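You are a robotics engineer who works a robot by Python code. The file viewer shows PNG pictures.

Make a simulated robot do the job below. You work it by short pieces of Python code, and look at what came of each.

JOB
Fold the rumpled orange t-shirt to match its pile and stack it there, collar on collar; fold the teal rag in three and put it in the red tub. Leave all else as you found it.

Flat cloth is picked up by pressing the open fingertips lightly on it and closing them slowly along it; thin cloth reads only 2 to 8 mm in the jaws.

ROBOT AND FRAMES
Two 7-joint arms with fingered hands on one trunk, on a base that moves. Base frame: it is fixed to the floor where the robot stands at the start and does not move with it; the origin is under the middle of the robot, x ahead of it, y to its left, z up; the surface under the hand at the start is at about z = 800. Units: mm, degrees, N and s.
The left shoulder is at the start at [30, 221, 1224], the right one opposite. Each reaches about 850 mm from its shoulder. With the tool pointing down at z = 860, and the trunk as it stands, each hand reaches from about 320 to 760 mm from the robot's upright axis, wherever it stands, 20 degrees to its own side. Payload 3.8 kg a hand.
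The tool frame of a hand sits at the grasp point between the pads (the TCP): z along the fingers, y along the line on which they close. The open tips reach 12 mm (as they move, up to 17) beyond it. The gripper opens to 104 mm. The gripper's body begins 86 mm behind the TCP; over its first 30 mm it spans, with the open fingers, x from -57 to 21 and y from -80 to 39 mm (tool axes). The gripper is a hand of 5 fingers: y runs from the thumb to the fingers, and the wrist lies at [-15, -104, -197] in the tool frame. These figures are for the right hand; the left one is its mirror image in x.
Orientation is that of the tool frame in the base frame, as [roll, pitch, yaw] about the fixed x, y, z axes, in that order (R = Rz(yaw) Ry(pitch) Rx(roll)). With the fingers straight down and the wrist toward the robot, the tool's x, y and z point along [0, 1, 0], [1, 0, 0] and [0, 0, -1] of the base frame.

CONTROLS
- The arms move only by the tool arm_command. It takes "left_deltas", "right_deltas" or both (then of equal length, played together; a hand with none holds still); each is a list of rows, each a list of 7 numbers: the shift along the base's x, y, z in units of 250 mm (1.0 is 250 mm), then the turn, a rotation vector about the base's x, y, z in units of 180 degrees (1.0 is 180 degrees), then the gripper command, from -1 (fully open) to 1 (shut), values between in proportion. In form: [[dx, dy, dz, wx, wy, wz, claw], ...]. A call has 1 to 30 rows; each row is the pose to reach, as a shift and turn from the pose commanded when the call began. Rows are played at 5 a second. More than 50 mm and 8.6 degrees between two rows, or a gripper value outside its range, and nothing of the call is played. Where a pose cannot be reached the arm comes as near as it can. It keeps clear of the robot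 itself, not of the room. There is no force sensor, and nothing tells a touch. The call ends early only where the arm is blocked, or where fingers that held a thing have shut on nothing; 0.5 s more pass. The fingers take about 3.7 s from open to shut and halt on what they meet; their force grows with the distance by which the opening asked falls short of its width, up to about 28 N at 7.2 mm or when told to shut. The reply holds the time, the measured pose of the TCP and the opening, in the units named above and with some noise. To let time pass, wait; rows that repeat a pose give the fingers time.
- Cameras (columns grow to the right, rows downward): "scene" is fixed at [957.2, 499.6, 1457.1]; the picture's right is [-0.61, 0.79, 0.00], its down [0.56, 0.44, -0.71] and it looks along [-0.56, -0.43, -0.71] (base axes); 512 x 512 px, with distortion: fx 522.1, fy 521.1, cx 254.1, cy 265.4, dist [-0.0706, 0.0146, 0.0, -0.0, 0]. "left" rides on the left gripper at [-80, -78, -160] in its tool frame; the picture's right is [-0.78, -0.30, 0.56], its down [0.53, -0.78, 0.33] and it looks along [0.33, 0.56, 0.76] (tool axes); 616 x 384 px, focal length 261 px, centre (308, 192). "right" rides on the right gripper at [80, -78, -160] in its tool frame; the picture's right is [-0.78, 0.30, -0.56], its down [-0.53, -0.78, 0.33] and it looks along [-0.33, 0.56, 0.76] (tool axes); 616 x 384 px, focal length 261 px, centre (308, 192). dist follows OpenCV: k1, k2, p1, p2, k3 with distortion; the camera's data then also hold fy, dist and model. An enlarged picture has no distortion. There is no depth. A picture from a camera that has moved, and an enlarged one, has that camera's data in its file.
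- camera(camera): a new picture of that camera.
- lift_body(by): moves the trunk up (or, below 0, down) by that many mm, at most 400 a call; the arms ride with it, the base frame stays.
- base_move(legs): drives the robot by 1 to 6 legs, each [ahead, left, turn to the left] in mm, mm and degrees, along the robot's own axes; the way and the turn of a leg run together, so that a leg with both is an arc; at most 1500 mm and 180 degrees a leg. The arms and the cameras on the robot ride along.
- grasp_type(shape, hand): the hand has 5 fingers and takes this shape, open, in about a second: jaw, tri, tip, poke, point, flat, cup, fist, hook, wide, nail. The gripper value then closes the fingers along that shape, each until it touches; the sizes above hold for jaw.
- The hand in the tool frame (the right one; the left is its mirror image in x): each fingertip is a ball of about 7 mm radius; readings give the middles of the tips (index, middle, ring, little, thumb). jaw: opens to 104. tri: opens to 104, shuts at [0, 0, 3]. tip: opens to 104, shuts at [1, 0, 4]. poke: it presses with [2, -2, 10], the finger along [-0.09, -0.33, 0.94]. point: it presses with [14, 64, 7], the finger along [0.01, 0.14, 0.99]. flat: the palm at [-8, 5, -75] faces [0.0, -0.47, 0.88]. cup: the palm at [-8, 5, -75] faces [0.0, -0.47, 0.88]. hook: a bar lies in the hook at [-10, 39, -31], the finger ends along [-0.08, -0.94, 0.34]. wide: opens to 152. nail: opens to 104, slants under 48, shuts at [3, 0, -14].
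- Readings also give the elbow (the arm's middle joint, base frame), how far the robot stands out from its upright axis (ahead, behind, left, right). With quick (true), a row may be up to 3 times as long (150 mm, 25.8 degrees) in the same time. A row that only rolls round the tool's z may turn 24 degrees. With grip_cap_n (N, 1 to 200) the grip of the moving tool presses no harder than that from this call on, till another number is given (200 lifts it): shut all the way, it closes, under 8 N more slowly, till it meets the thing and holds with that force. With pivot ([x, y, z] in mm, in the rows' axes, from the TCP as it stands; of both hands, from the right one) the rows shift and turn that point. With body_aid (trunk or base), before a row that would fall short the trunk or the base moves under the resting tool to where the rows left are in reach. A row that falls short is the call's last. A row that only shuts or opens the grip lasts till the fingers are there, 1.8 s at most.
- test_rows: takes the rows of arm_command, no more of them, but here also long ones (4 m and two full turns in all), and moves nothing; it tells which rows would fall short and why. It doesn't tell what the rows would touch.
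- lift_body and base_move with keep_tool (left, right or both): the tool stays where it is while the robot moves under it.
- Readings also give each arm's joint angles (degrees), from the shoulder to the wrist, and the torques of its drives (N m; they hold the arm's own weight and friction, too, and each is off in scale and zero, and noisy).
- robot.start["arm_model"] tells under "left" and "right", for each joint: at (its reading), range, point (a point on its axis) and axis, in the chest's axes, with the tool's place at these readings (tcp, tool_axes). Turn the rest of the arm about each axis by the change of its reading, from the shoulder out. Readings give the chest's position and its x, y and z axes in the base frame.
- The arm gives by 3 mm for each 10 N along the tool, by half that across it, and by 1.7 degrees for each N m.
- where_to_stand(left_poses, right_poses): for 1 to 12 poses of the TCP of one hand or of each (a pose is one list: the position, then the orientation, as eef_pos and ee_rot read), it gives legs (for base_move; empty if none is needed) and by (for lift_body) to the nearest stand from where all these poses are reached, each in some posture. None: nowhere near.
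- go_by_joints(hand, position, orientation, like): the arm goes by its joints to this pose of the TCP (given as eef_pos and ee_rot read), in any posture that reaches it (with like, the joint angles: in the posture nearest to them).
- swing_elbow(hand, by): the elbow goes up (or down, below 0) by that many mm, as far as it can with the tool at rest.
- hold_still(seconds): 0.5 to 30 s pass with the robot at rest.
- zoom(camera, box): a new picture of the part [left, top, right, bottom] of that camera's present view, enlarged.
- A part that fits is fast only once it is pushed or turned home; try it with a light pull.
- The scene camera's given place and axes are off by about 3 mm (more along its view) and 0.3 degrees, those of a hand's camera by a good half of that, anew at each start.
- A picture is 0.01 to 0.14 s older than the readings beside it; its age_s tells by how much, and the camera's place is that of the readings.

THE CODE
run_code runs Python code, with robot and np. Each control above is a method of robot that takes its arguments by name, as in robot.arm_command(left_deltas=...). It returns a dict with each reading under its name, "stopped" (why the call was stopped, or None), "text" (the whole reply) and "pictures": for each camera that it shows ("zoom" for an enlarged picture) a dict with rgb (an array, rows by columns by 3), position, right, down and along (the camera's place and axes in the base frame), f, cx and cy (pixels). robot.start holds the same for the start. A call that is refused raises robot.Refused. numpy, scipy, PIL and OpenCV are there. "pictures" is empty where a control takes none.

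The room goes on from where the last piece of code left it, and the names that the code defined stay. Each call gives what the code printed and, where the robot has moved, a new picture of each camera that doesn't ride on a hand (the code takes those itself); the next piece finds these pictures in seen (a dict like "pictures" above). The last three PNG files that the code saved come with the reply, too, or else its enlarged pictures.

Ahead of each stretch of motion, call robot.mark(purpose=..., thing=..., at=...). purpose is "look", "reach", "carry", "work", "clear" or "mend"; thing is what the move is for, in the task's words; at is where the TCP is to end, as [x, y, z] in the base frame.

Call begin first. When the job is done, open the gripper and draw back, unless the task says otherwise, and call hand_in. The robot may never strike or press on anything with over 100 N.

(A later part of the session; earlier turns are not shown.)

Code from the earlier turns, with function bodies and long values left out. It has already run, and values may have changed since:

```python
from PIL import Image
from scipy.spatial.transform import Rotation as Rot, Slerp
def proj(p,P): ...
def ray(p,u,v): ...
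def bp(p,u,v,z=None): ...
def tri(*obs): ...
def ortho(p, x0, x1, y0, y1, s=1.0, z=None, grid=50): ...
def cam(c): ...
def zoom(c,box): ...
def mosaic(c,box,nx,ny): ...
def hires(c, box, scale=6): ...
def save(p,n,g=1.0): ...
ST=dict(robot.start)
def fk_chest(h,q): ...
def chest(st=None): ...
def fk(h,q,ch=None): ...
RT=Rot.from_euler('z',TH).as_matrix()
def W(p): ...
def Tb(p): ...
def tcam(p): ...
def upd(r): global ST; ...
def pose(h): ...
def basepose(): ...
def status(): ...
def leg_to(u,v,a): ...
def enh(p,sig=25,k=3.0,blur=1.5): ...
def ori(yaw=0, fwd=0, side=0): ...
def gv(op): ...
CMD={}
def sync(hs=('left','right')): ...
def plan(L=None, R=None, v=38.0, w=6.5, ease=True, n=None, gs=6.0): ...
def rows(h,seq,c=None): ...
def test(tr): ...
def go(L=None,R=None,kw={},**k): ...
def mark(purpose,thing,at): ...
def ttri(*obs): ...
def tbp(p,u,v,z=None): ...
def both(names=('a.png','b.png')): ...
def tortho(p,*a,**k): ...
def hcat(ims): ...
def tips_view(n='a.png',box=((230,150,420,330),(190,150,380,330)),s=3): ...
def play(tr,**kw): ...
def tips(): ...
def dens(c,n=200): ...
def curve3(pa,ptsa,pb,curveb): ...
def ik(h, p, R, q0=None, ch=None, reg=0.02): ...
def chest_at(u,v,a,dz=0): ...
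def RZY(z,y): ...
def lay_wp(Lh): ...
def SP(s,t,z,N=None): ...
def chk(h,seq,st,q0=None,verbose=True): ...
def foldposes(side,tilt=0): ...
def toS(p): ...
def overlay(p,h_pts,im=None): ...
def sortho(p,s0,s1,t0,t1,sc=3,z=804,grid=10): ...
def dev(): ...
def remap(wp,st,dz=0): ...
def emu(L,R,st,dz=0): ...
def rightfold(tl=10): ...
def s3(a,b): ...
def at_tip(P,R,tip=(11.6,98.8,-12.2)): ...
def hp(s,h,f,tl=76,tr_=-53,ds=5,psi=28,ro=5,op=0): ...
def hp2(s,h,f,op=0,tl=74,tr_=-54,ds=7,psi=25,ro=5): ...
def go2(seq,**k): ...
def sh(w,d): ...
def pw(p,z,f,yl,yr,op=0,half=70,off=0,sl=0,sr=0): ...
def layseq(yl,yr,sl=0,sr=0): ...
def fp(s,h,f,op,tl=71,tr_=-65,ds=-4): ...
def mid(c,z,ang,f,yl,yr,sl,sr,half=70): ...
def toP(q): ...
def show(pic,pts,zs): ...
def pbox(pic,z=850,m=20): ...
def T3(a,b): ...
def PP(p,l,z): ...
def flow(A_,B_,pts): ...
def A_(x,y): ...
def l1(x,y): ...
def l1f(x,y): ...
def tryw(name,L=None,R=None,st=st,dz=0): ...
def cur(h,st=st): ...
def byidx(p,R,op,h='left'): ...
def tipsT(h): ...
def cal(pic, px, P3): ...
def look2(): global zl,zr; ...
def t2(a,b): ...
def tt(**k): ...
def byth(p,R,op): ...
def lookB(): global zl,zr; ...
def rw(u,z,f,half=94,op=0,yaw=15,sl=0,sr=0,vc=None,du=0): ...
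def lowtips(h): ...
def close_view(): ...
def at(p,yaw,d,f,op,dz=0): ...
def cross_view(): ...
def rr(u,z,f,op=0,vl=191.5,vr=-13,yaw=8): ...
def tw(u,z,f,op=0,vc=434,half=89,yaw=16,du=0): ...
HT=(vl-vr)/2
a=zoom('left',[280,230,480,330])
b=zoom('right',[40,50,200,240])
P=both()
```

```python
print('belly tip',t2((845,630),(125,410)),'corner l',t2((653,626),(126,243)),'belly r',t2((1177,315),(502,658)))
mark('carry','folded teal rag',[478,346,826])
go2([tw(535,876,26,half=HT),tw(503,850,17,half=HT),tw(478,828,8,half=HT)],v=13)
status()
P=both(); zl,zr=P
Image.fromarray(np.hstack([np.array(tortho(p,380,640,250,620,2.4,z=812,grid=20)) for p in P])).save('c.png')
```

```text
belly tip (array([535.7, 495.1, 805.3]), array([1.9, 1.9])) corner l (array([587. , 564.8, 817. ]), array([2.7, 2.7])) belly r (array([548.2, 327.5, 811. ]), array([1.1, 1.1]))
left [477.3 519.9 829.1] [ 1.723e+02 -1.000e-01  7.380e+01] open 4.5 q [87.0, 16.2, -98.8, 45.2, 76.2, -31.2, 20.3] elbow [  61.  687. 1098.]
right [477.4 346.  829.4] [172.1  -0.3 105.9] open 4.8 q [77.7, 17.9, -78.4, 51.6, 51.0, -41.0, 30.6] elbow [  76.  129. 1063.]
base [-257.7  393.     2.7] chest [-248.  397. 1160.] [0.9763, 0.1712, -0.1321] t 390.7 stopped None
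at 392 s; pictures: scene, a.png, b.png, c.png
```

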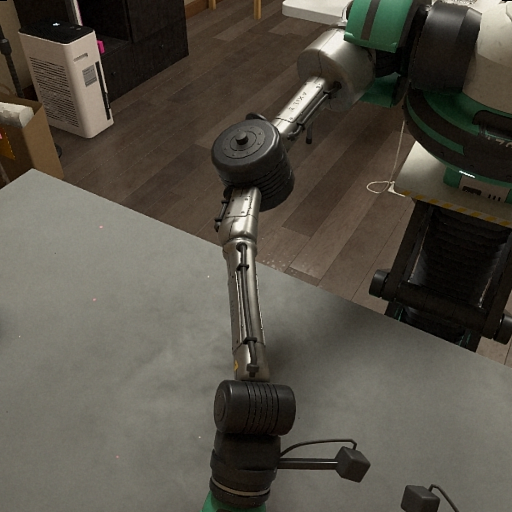

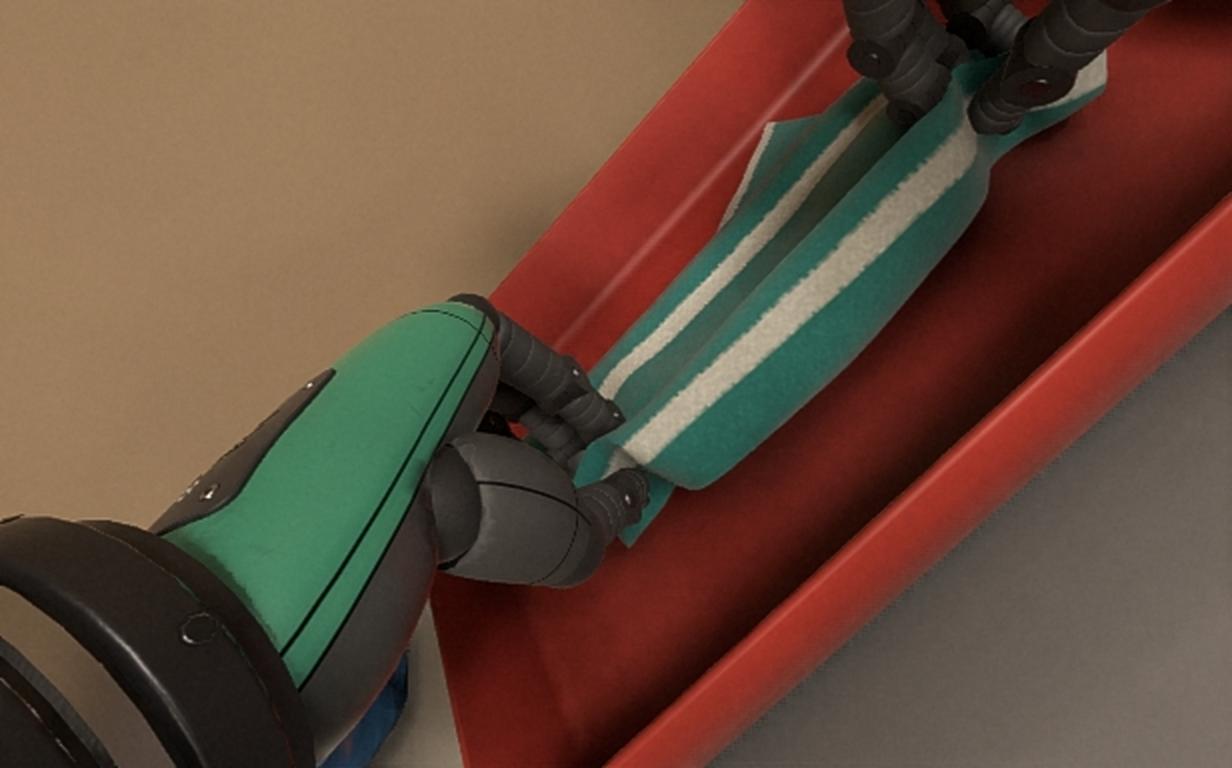

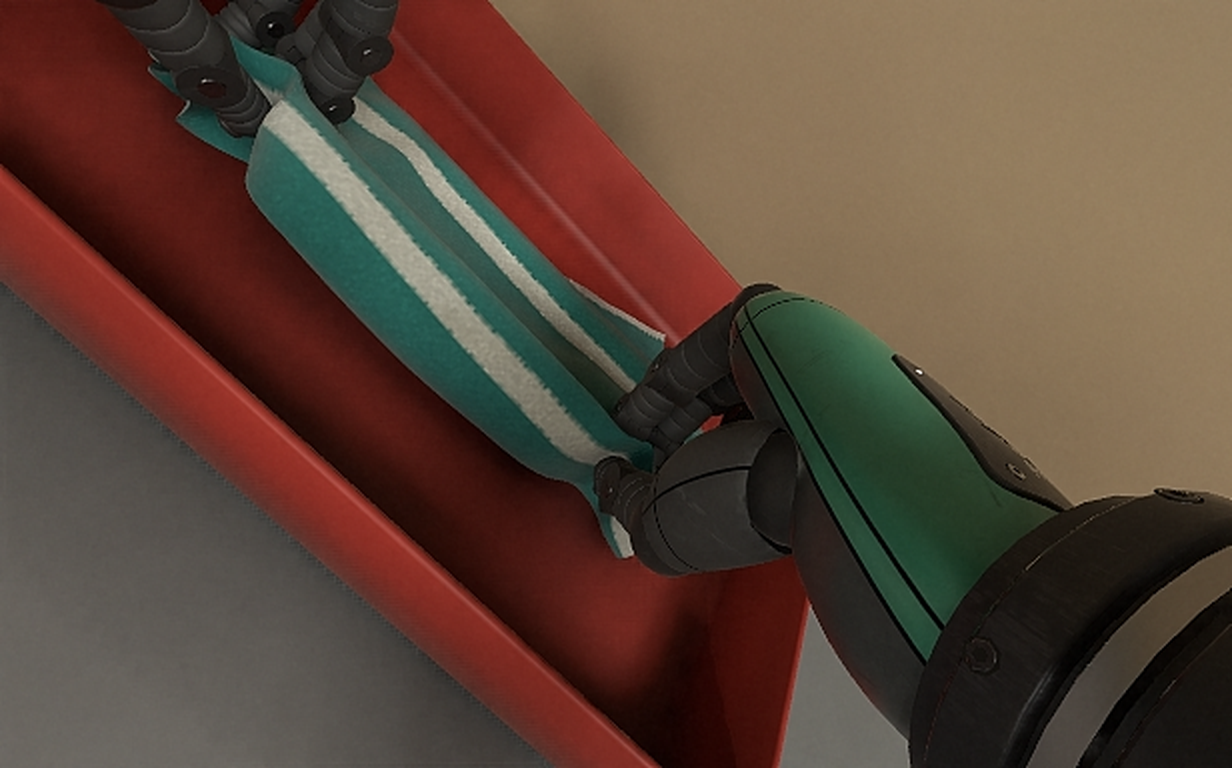

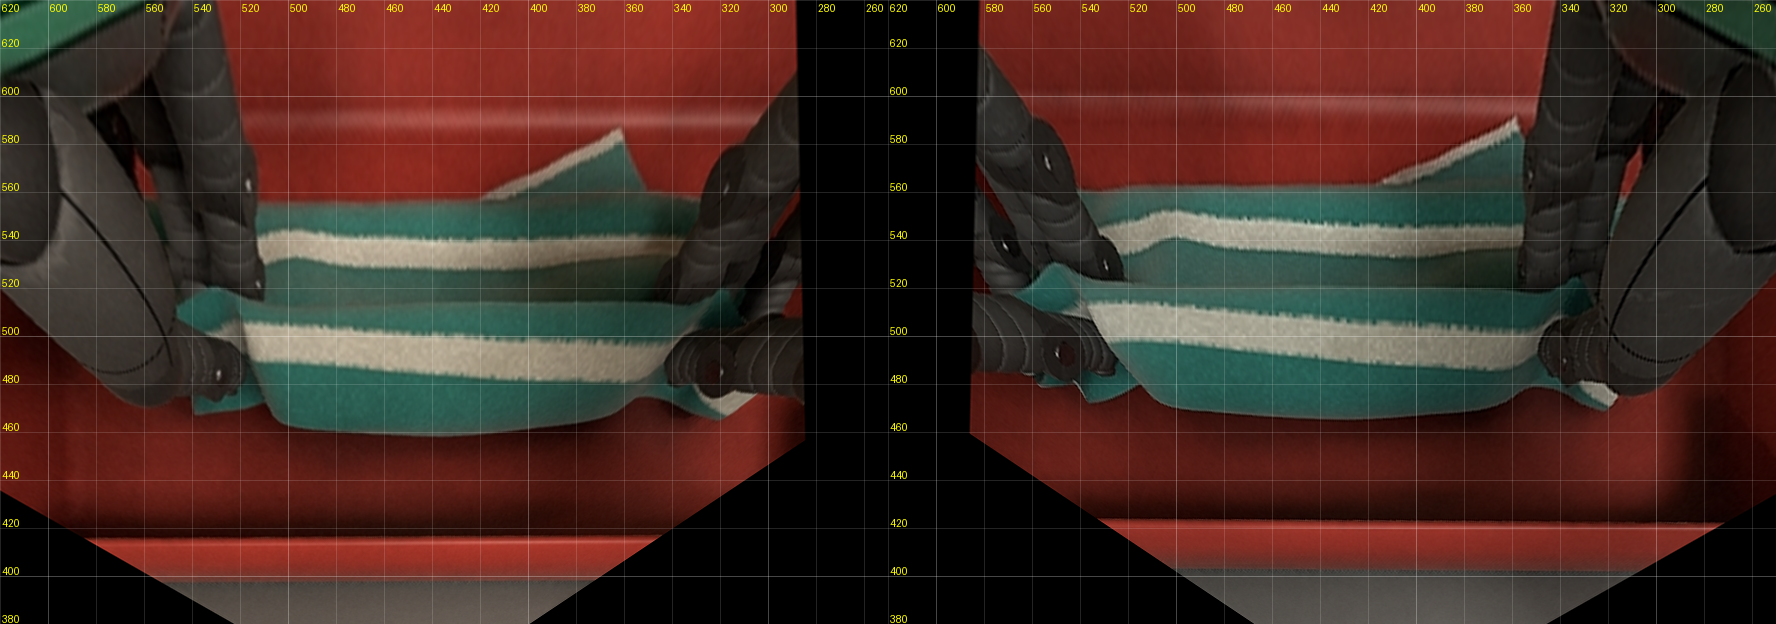

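```python
mark('mend','folded teal rag',[505,340,870])
go2([tw(458,826,6,half=HT)],v=10)
seq=[tw(462,827,4,op=24,half=HT),tw(464,868,2,op=30,half=HT),tw(485,885,-1,op=50,half=93,yaw=13)]
tr=plan(L=[a for a,b in seq],R=[b for a,b in seq],v=14,gs=6); t=test(tr); print(t[:300])
if t.startswith('every'): play(tr)
status()
P=both(); zl,zr=P
Image.fromarray(np.hstack([np.array(tortho(p,380,640,250,620,2.4,z=812,grid=20)) for p in P])).save('c.png')
```

```text
every row is in reach
left [484.6 525.8 886. ] [-1.789e+02 -1.000e-01  7.700e+01] open 49.3 q [91.5, 7.1, -92.0, 28.6, 84.7, -47.8, 7.9] elbow [  72.  641. 1124.]
right [484.3 339.7 885.6] [-1.792e+02 -1.000e-01  1.032e+02] open 49.3 q [85.6, 11.1, -75.5, 39.4, 61.2, -54.1, 20.6] elbow [  90.  164. 1102.]
base [-257.7  393.     2.7] chest [-248.  397. 1160.] [0.9763, 0.1712, -0.1321] t 396.0 stopped None
at 396 s; pictures: scene, a.png, b.png, c.png
```

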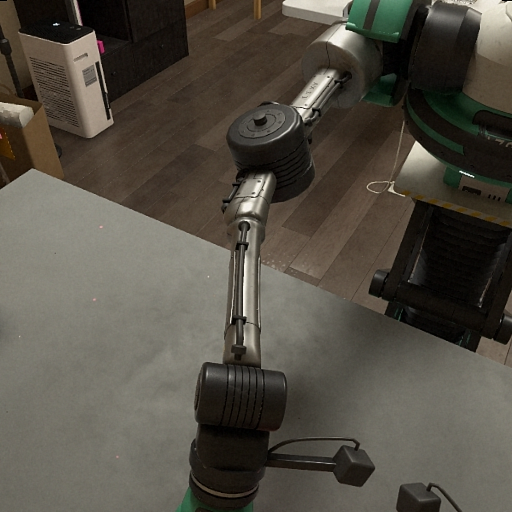

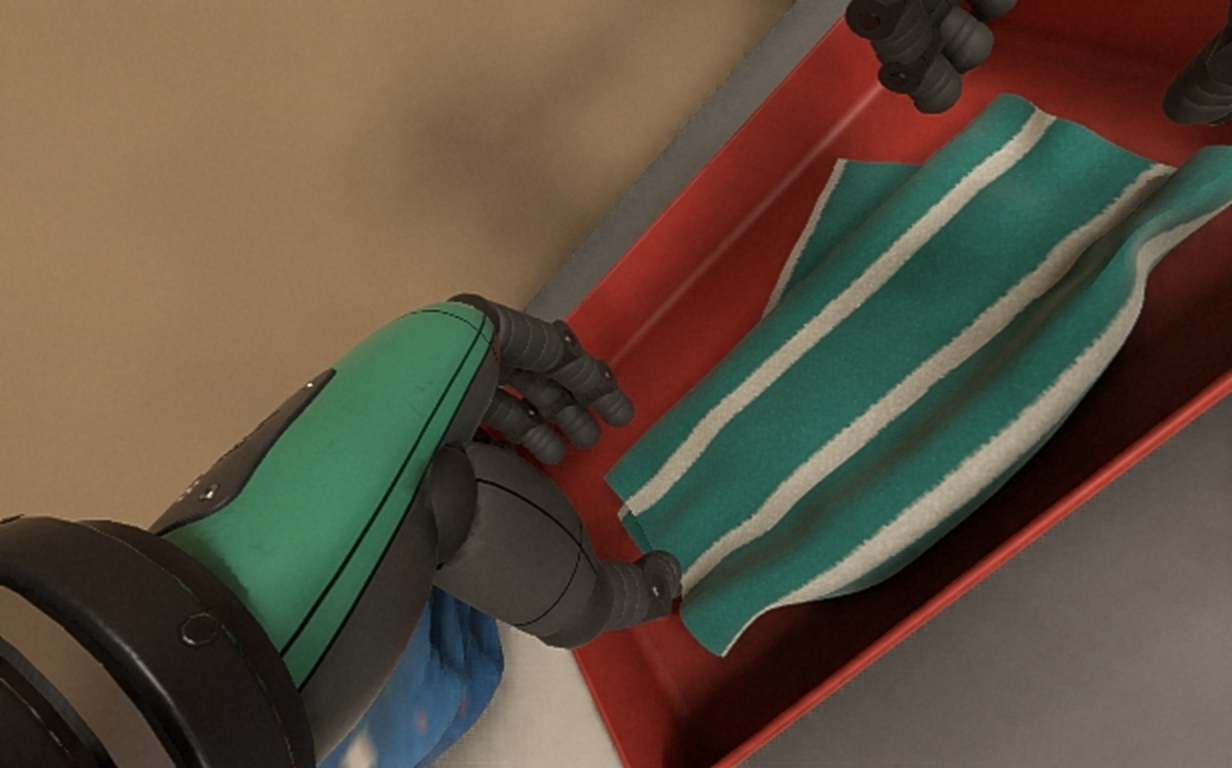

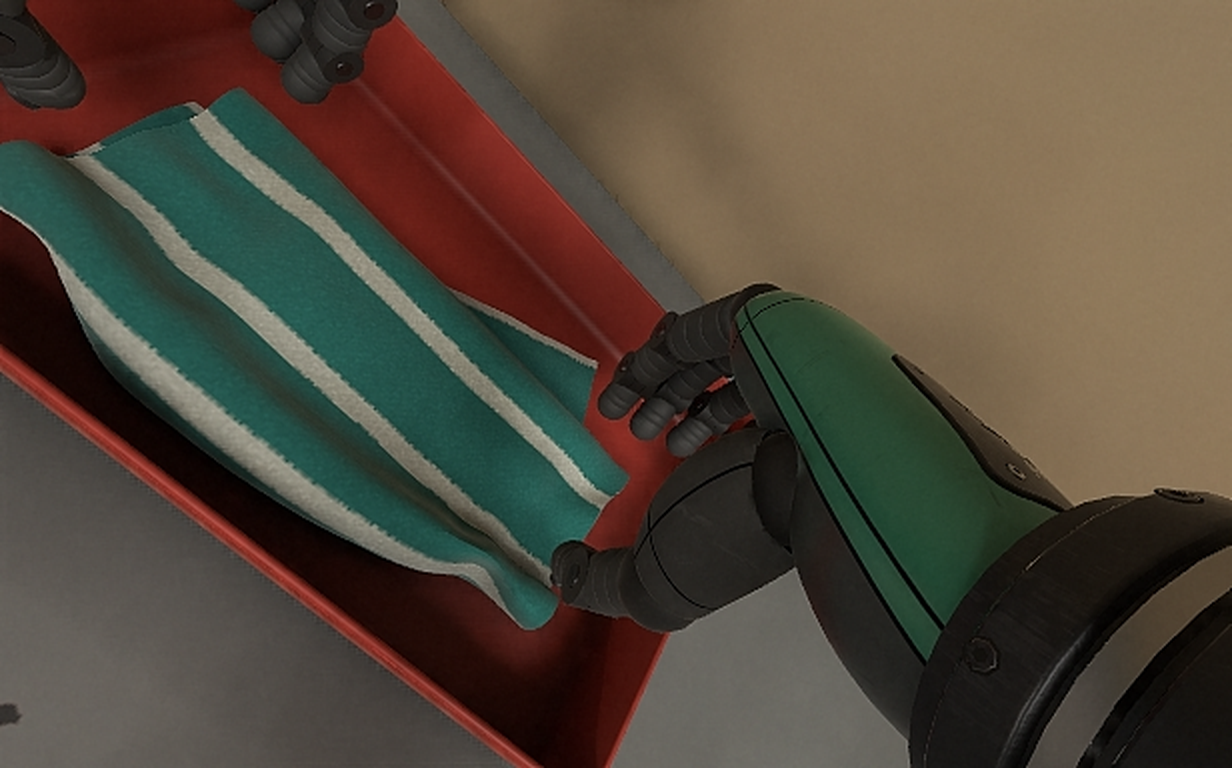

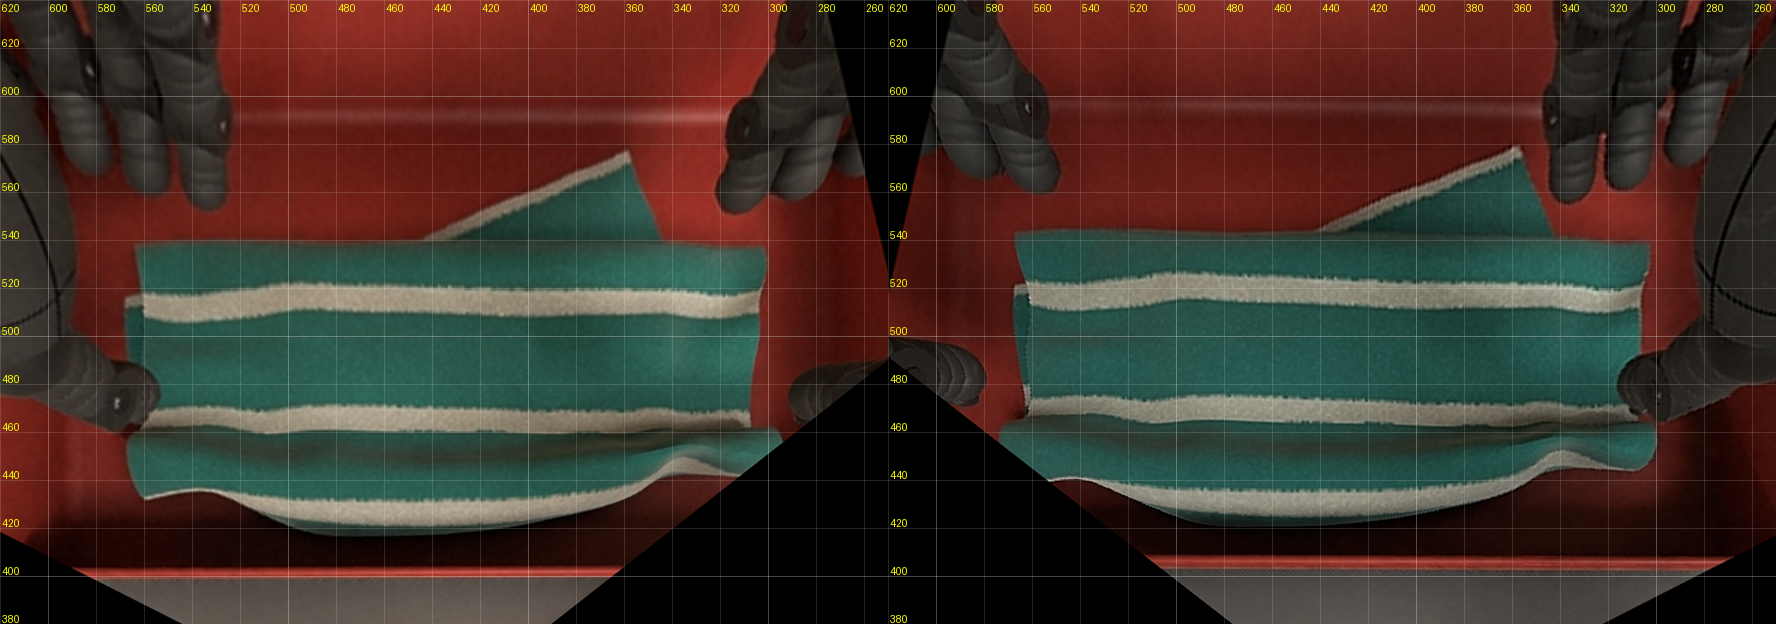

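```python
import inspect
status()
r=both()
```

```text
left [484.6 525.8 886. ] [-1.789e+02 -1.000e-01  7.700e+01] open 49.3 q [91.5, 7.1, -92.0, 28.6, 84.7, -47.8, 7.9] elbow [  72.  641. 1124.]
right [484.3 339.7 885.6] [-1.792e+02 -1.000e-01  1.032e+02] open 49.3 q [85.6, 11.1, -75.5, 39.4, 61.2, -54.1, 20.6] elbow [  90.  164. 1102.]
base [-257.7  393.     2.7] chest [-248.  397. 1160.] [0.9763, 0.1712, -0.1321] t 396.0 stopped None
at 396 s; pictures: a.png, b.png
```

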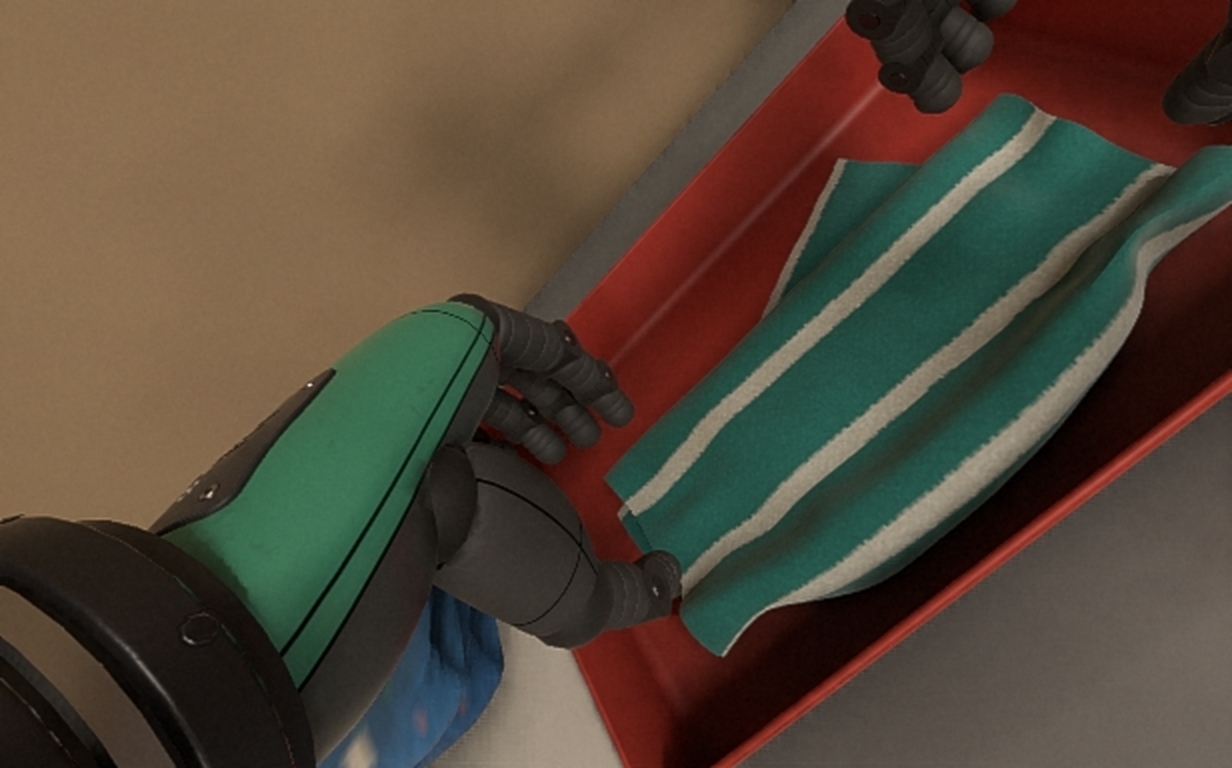

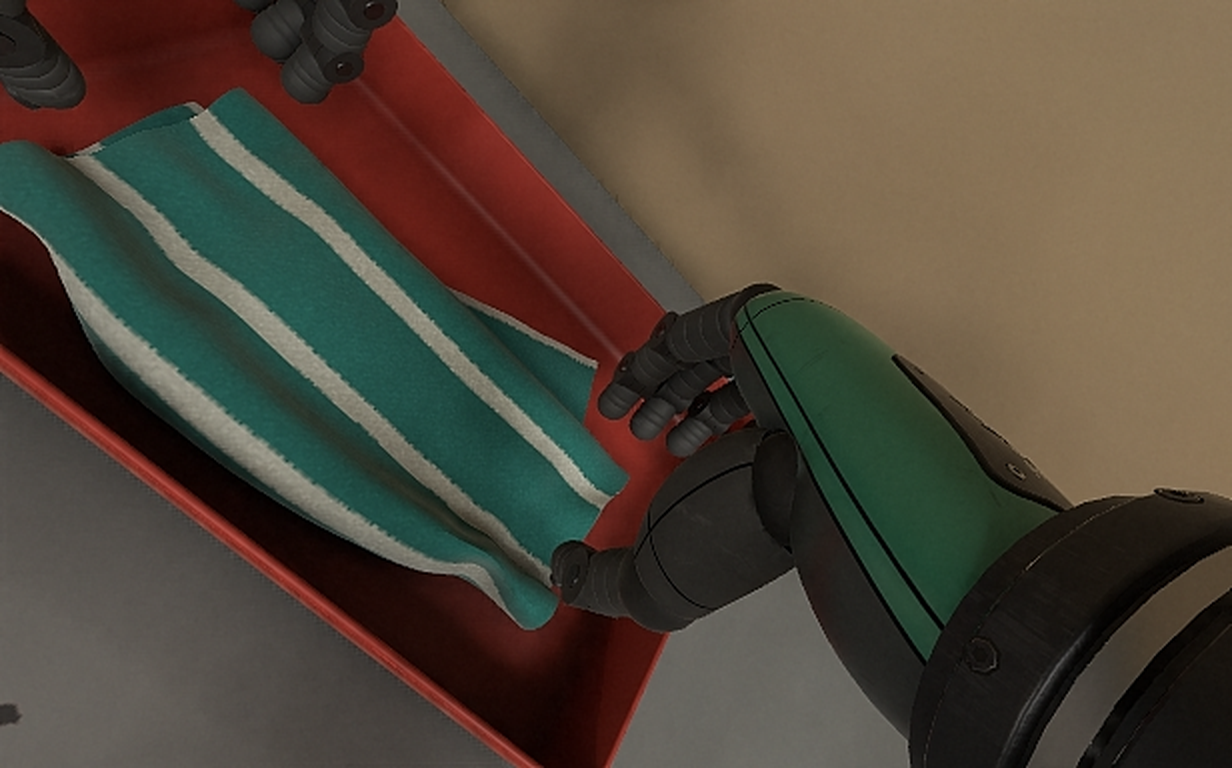

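```python
pl,pr=r
A=tortho(pl,380,640,250,620,2.4,z=812,grid=20); B=tortho(pr,380,640,250,620,2.4,z=812,grid=20)
print(type(A))
for im,n in((A,'a.png'),(B,'b.png')):
    (im if isinstance(im,Image.Image) else Image.fromarray(im)).save(n)
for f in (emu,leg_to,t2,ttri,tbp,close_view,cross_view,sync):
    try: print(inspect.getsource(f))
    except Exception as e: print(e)
for h in('left','right'): lowtips(h); print(ST[h+'_fingertips'])
```

```text
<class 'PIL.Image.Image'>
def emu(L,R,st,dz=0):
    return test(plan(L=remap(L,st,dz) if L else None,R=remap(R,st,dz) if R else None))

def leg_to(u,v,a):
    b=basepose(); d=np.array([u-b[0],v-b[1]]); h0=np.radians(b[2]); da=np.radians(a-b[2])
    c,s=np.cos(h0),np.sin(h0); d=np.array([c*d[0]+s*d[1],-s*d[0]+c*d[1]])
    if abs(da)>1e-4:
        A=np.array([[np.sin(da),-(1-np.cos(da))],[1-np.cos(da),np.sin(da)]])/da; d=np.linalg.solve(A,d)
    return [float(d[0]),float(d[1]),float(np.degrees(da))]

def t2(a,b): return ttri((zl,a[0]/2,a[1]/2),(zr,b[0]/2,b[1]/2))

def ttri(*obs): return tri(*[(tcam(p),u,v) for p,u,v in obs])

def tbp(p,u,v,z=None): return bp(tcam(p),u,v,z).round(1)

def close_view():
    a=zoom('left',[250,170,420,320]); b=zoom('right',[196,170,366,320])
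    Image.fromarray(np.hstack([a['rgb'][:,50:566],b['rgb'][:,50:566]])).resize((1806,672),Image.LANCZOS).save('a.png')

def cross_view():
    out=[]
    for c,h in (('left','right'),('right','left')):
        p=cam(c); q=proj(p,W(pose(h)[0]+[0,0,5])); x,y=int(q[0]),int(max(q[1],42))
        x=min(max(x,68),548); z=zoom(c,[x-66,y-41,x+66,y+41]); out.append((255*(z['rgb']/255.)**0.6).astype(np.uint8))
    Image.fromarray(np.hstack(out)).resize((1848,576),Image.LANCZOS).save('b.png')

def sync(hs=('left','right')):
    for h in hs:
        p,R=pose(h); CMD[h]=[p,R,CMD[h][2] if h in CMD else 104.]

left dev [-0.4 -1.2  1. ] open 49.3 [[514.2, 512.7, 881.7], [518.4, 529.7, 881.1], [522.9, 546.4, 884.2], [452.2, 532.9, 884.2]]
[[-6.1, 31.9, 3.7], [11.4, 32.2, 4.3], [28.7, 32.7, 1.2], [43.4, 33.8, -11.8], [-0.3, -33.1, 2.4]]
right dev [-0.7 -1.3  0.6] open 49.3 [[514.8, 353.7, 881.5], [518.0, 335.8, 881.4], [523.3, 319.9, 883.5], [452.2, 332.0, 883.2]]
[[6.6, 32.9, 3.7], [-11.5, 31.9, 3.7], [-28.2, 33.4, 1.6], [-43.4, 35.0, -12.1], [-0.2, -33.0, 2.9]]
at 396 s; pictures: a.png, b.png
```

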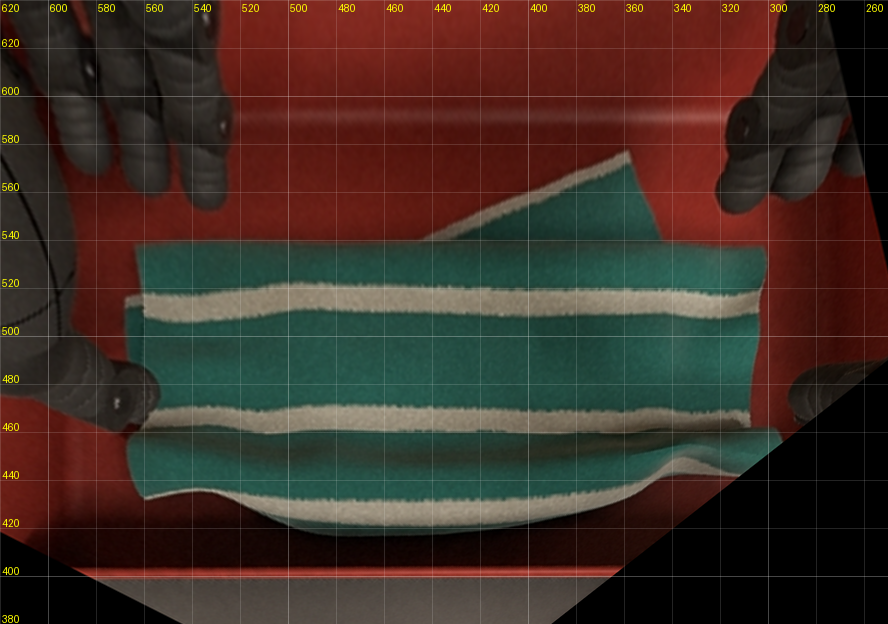

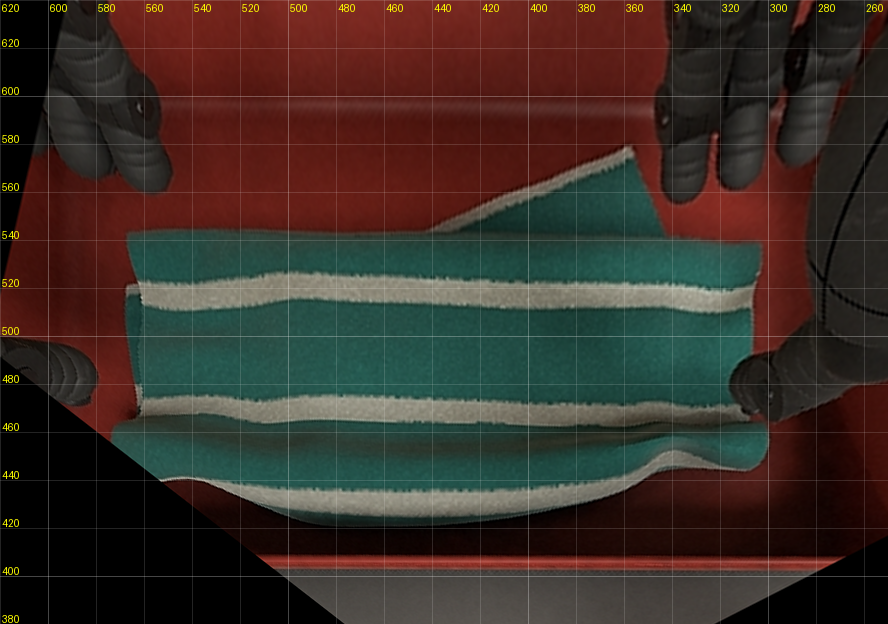

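```python
PL=[521,534,816]; PR=[520,324,816]; yl,yr=-13,18
def seqs(f0=-2,op=42):
    L=[at(PL,yl,-6,f0,op,45),at(PL,yl,0,f0,op,10),at(PL,yl,0,f0,op,0)]
    R=[at(PR,yr,-6,f0,op,45),at(PR,yr,0,f0,op,10),at(PR,yr,0,f0,op,0)]
    return L,R
for f0 in (0,-2,-4):
    L,R=seqs(f0); print(f0,tt(L=L,R=R))
L,R=seqs(-2)
print(test(plan(L=L,R=R)))
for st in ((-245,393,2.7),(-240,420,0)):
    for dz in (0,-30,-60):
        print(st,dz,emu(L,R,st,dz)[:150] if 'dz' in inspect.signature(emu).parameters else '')
print(ST.keys())
print({k:ST[k] for k in ST if 'stand' in k or 'out' in k})
```

```text
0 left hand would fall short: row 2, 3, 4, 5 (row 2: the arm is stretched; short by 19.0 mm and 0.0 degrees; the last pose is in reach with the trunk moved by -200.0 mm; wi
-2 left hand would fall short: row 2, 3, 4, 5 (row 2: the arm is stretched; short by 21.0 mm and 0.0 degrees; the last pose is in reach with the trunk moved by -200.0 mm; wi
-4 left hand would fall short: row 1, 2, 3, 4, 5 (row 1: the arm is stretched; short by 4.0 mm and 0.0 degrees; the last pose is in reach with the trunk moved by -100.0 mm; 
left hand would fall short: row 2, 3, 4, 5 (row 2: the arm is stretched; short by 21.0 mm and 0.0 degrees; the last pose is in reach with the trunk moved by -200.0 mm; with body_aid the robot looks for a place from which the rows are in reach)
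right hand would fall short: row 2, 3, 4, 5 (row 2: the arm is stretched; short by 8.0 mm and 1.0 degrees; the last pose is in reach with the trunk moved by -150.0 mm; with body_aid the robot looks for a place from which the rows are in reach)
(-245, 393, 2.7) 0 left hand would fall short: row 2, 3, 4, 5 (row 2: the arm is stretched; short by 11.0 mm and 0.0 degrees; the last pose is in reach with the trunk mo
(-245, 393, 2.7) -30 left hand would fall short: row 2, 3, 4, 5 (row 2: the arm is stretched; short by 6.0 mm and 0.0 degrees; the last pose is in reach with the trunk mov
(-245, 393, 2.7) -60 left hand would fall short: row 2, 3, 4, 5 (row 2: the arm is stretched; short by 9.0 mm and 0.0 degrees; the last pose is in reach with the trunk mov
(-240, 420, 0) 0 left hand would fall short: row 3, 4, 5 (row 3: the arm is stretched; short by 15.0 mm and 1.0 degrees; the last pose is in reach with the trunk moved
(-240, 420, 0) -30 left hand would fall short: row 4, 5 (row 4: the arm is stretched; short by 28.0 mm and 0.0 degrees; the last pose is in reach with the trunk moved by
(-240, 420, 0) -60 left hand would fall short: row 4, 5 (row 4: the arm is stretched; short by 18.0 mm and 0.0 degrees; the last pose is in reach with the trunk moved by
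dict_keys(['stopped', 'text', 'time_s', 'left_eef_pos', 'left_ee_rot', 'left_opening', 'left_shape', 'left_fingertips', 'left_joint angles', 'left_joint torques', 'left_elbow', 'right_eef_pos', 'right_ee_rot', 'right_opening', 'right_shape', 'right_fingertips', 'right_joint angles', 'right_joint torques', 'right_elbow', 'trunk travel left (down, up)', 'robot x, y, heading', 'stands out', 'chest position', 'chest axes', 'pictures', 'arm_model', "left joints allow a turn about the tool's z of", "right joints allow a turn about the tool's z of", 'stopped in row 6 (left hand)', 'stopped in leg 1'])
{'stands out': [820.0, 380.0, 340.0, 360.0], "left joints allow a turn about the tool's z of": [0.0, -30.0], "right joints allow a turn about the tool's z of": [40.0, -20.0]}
at 396 s; pictures: scene
```

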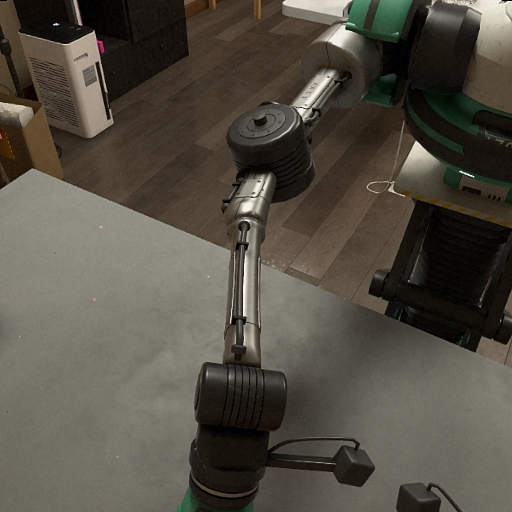

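```python
def wpose(wp):
    p,R,g=wp
    return p,R
print(ST['trunk travel left (down, up)'])
L,R=seqs(-2)
b=basepose()
for st in (tuple(b),(-248,400,2)):
    for dz in (-100,-150,-200,-250):
        print(np.round(st),dz,emu(L,R,st,dz).replace('\n',' | ')[:330])
z=zoom('scene',[330,0,512,380])
```

```text
[-232.0, 224.0]
[-258.  393.    3.] -100 left hand would fall short: row 2, 3, 4, 5 (row 2: the arm is stretched; short by 26.0 mm and 0.0 degrees; the last pose is in reach with the trunk moved by -100.0 mm; with body_aid the robot looks for a place from which the rows are in reach) | right hand would fall short: row 3, 4, 5 (row 3: the arm is stretched; short by 11.0
[-258.  393.    3.] -150 left hand would fall short: row 3, 4, 5, 6, 7 (row 3: the arm is stretched; short by 31.0 mm and 0.0 degrees; the last pose is in reach with the trunk moved by -100.0 mm; with body_aid the robot looks for a place from which the rows are in reach) | right hand would fall short: row 4, 5, 6, 7 (row 4: the arm is stretched; short b
[-258.  393.    3.] -200 left hand would fall short: row 4, 5, 6, 7, 8, 9, 10 (row 4: the arm is stretched; short by 31.0 mm and 0.0 degrees; no clear posture reaches the last pose from here; it does with the base 100.0 mm ahead and 0.0 to the left; it does with the tool turned by [19.0, -23.0, -1.0] degrees about the base axes; with body_aid the robot 
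[-258.  393.    3.] -250 left hand would fall short: row 4, 5, 6, 7, 8, 9, 10, 11, 12, 13 (row 4: the arm is stretched; short by 13.0 mm and 0.0 degrees; no clear posture reaches the last pose from here; it does with the base 100.0 mm ahead and 0.0 to the left; it does with the tool turned by [-3.0, -30.0, 0.0] degrees about the base axes; with body_aid
[-248  400    2] -100 left hand would fall short: row 3, 4, 5 (row 3: the arm is stretched; short by 15.0 mm and 1.0 degrees; the last pose is in reach with the trunk moved by -50.0 mm; with body_aid the robot looks for a place from which the rows are in reach) | right hand would fall short: row 4, 5 (row 4: the arm is stretched; short by 30.0 mm and
[-248  400    2] -150 left hand would fall short: row 4, 5, 6, 7 (row 4: the arm is stretched; short by 14.0 mm and 0.0 degrees; the last pose is in reach with the trunk moved by -50.0 mm; with body_aid the robot looks for a place from which the rows are in reach) | right hand would fall short: row 5, 6, 7 (row 5: the arm is stretched; short by 4.0 m
[-248  400    2] -200 left hand would fall short: row 5, 6, 7, 8, 9, 10 (row 5: the arm is stretched; short by 20.0 mm and 0.0 degrees; the last pose is in reach with the trunk moved by -150.0 mm; with body_aid the robot looks for a place from which the rows are in reach) | right hand would fall short: row 6, 7, 8, 9, 10 (row 6: the arm is stretched;
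[-248  400    2] -250 left hand would fall short: row 5, 6, 7, 8, 9, 10, 11, 12, 13 (row 5: the arm is stretched; short by 10.0 mm and 0.0 degrees; no clear posture reaches the last pose from here; it does with the base 100.0 mm ahead and 0.0 to the left; it does with the tool turned by [19.0, -23.0, -1.0] degrees about the base axes; with body_aid t
at 396 s; pictures: scene, 1205_zoom.png
```

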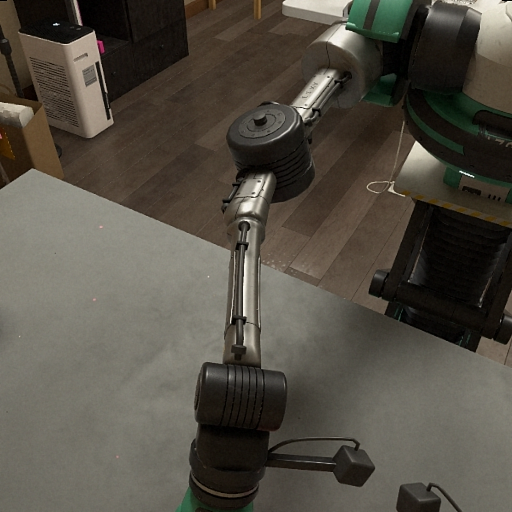

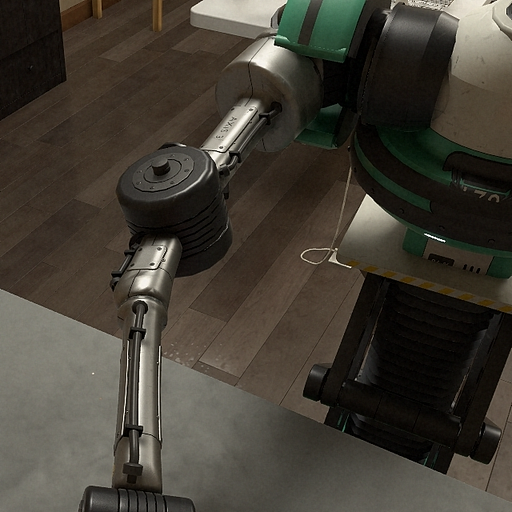

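```python
def t1(Lw,Rw,st=None,dz=0):
    if st is not None: Lw=remap([Lw],st,dz)[0]; Rw=remap([Rw],st,dz)[0]
    r=robot.test_rows(left_deltas=rows('left',[Lw]),right_deltas=rows('right',[Rw]))
    import re
    out=[]
    for l in r['text'].split('\n'):
        if 'fingertips' in l: continue
        m=re.search(r'short by ([\d.]+) mm and ([\d.]+)',l); m2=re.search(r'trunk moved by (-?[\d.]+)',l)
        out.append((l[:5]+' '+m.group(1)+'/'+m.group(2)+(' trunk '+m2.group(1) if m2 else '')) if m else l[:40])
    return ' | '.join(out)
L,R=seqs(-2)
for st in (tuple(b),(-245,400,2),(-235,420,0),(-225,430,0)):
    for dz in (0,-50,-100,-150):
        print(np.round(st),dz,t1(L[-1],R[-1],st,dz))
def P6(w): return [float(x) for x in (*W(w[0]),*Rot.from_matrix(RT@w[1]).as_euler('xyz',degrees=True))]
hi=tw(440,1090,15,half=105,yaw=15); lo=tw(440,880,15,half=105,yaw=15)
rr=robot.where_to_stand(left_poses=[P6(L[-1]),P6(hi[0]),P6(lo[0])],right_poses=[P6(R[-1]),P6(hi[1]),P6(lo[1])]); print(rr['text'][:400])
rr=robot.where_to_stand(left_poses=[P6(L[-1])],right_poses=[P6(R[-1])]); print(rr['text'][:400])
print(robot.start['chest position'],robot.start['chest axes'],robot.start['stands out'],robot.start['trunk travel left (down, up)'])
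print(ST['chest position'],ST['chest axes'],ST['robot x, y, heading'])
```

```text
[-258.  393.    3.] 0 left  65.0/0.0 trunk -200.0 | right 46.0/3.0 trunk -150.0
[-258.  393.    3.] -50 left  34.0/1.0 trunk -100.0 | right 22.0/3.0 trunk -50.0
[-258.  393.    3.] -100 left  38.0/1.0 trunk -100.0 | right 22.0/2.0 trunk -50.0
[-258.  393.    3.] -150 left  66.0/0.0 trunk -100.0 | right 33.0/2.0 trunk -50.0
[-245  400    2] 0 left  55.0/1.0 trunk -150.0 | right 34.0/3.0 trunk -150.0
[-245  400    2] -50 left  21.0/1.0 trunk -50.0 | right 11.0/2.0 trunk -150.0
[-245  400    2] -100 left  24.0/1.0 trunk -50.0 | right 6.0/1.0 trunk -50.0
[-245  400    2] -150 left  43.0/1.0 trunk -50.0 | right 9.0/1.0 trunk -50.0
[-235  420    0] 0 left  35.0/1.0 trunk -150.0 | right 27.0/3.0 trunk -150.0
[-235  420    0] -50 right 4.0/1.0 trunk -150.0
[-235  420    0] -100 every row is in reach
[-235  420    0] -150 every row is in reach
[-225  430    0] 0 left  9.0/0.0 trunk -100.0 | right 6.0/1.0 trunk -100.0
[-225  430    0] -50 every row is in reach
[-225  430    0] -100 every row is in reach
[-225  430    0] -150 every row is in reach
legs: [[150.0, -150.0, 0.0]]
by: -100.0
legs: [[150.0, -150.0, 0.0]]
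by: -100.0
[-10.1, 0.1, 1226.5] [[0.9977, 0.0, -0.0677], [0.0, 1.0, -0.0001], [0.0677, 0.0001, 0.9977]] [510.0, 320.0, 500.0, 300.0] [-298.0, 159.0]
[146.3, 362.9, 1160.5] [[0.9763, 0.1712, -0.1321], [-0.1727, 0.985, 0.0001], [0.1301, 0.0227, 0.9912]] [137.0, 357.6, 9.9]
at 396 s; pictures: scene
```

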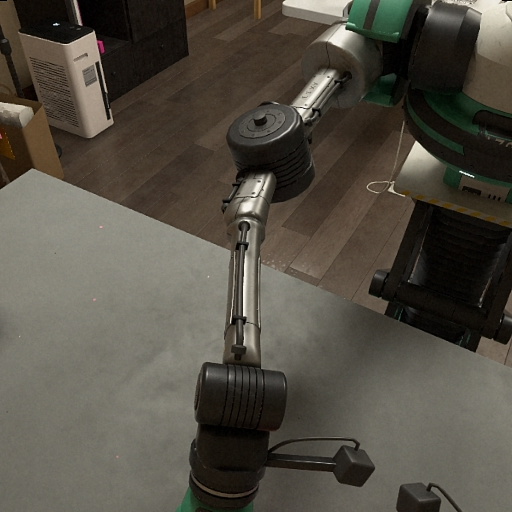

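```python
print(ST['stopped in leg 1'])
for u,f in ((521,-2),(521,-5),(530,-2),(540,-2),(550,-2),(510,-10),(520,-10),(530,-10),(500,-16),(510,-16),(520,-16)):
    a,c=tw(u,838,f,half=105,yaw=15,vc=430); print(u,f,t1(a,c))
```

```text
the robot was blocked (the scanner: something stands in the base's way); the commanded pose is now the measured one
521 -2 left  49.0/2.0 trunk -200.0 | right 32.0/1.0 trunk -150.0
521 -5 left  50.0/3.0 trunk -100.0 | right 39.0/3.0 trunk -200.0
530 -2 left  56.0/2.0 trunk -100.0 | right 42.0/1.0 trunk -200.0
540 -2 left  65.0/2.0 trunk -150.0 | right 51.0/1.0 trunk -100.0
550 -2 left  72.0/2.0 trunk -150.0 | right 60.0/2.0 trunk -150.0
510 -10 left  47.0/8.0 trunk -150.0 | right 37.0/7.0 trunk -100.0
520 -10 left  53.0/9.0 trunk -150.0 | right 43.0/7.0 trunk -150.0
530 -10 left  59.0/9.0 trunk -200.0 | right 51.0/7.0 trunk -150.0
500 -16 left  45.0/14.0 trunk -150.0 | right 38.0/11.0 trunk -150.0
510 -16 left  48.0/14.0 trunk -200.0 | right 42.0/12.0 trunk -150.0
520 -16 left  54.0/14.0 trunk -150.0 | right 48.0/12.0 trunk -200.0
at 396 s; pictures: scene
```

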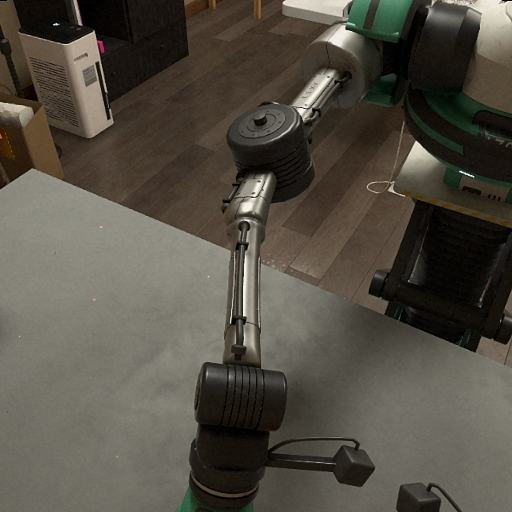

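```python
mark('mend','folded teal rag',[521,534,816])
r=upd(robot.lift_body(by=-180,keep_tool='both')); print(r['stopped'])
ops={h:CMD[h][2] for h in CMD}; sync()
status(); print(ST['trunk travel left (down, up)'],ops)
L,R=seqs(-2); print(tt(L=L,R=R))
for u,z,f in ((530,838,-10),(520,838,-16),(440,1090,15),(470,1090,15),(500,1090,15),(440,1090,25),(440,900,10),(420,950,10)):
    a,c=tw(u,z,f,half=105,yaw=15,vc=430); print(u,z,f,t1(a,c))
```

```text
None
left [484.5 525.9 887.8] [-179.    -0.2   76.9] open 49.3 q [129.2, 25.7, -89.5, 65.3, 84.1, -69.4, 26.0] elbow [ 120.  736. 1014.]
right [484.3 340.  887.1] [-1.794e+02 -1.000e-01  1.029e+02] open 49.3 q [116.3, 24.5, -67.5, 69.8, 63.8, -81.7, 31.8] elbow [160. 100. 963.]
base [-257.8  393.     2.7] chest [-168.  401.  957.] [0.8991, 0.1577, -0.4085] t 399.4 stopped None
[-52.0, 404.0] {'left': np.float64(50.0), 'right': np.float64(50.0)}
ok
530 838 -10 every row is in reach
520 838 -16 left  9.0/2.0
440 1090 15 every row is in reach
470 1090 15 every row is in reach
500 1090 15 every row is in reach
440 1090 25 every row is in reach
440 900 10 every row is in reach
420 950 10 every row is in reach
at 399 s; pictures: scene
```

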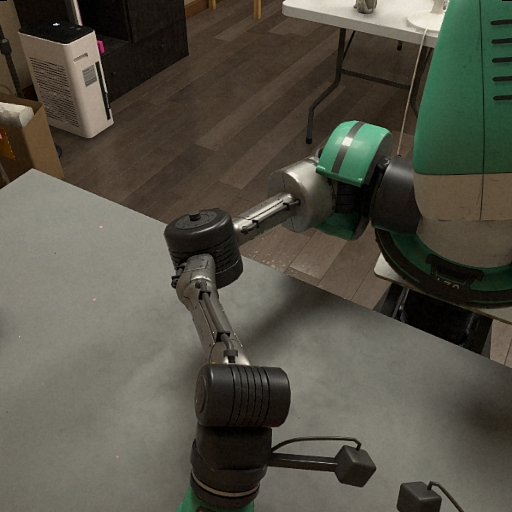

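```python
f0=-2; op=43
L=[at(PL,yl,-7,f0,op,40),at(PL,yl,0,f0,op,12)]
R=[at(PR,yr,-7,f0,op,40),at(PR,yr,0,f0,op,12)]
print(go2(list(zip(L,R)),v=20))
status()
for h in('left','right'): lowtips(h)
zl,zr=both()
```

```text
True
left [521.4 534.2 826.3] [-1.782e+02 -1.000e-01  7.700e+01] open 43.1 q [122.4, 20.6, -89.3, 53.8, 82.7, -64.1, 19.7] elbow [134. 712. 983.]
right [520.6 324.2 826.5] [-177.5    0.   108. ] open 43.7 q [111.4, 21.6, -67.2, 58.4, 64.9, -74.3, 18.8] elbow [165. 113. 939.]
base [-257.7  393.     2.7] chest [-168.  401.  957.] [0.8989, 0.1576, -0.4088] t 401.3 stopped None
left dev [ 0.4  0.2 -1.7] open 43.1 [[547.1, 521.5, 821.8], [551.1, 538.2, 821.1], [555.5, 555.7, 824.0], [493.1, 540.5, 823.7]]
right dev [ 0.6  0.2 -1.5] open 43.7 [[546.4, 338.9, 821.0], [550.6, 322.2, 821.8], [557.1, 306.7, 823.5], [492.9, 315.0, 825.2]]
at 401 s; pictures: scene, a.png, b.png
```

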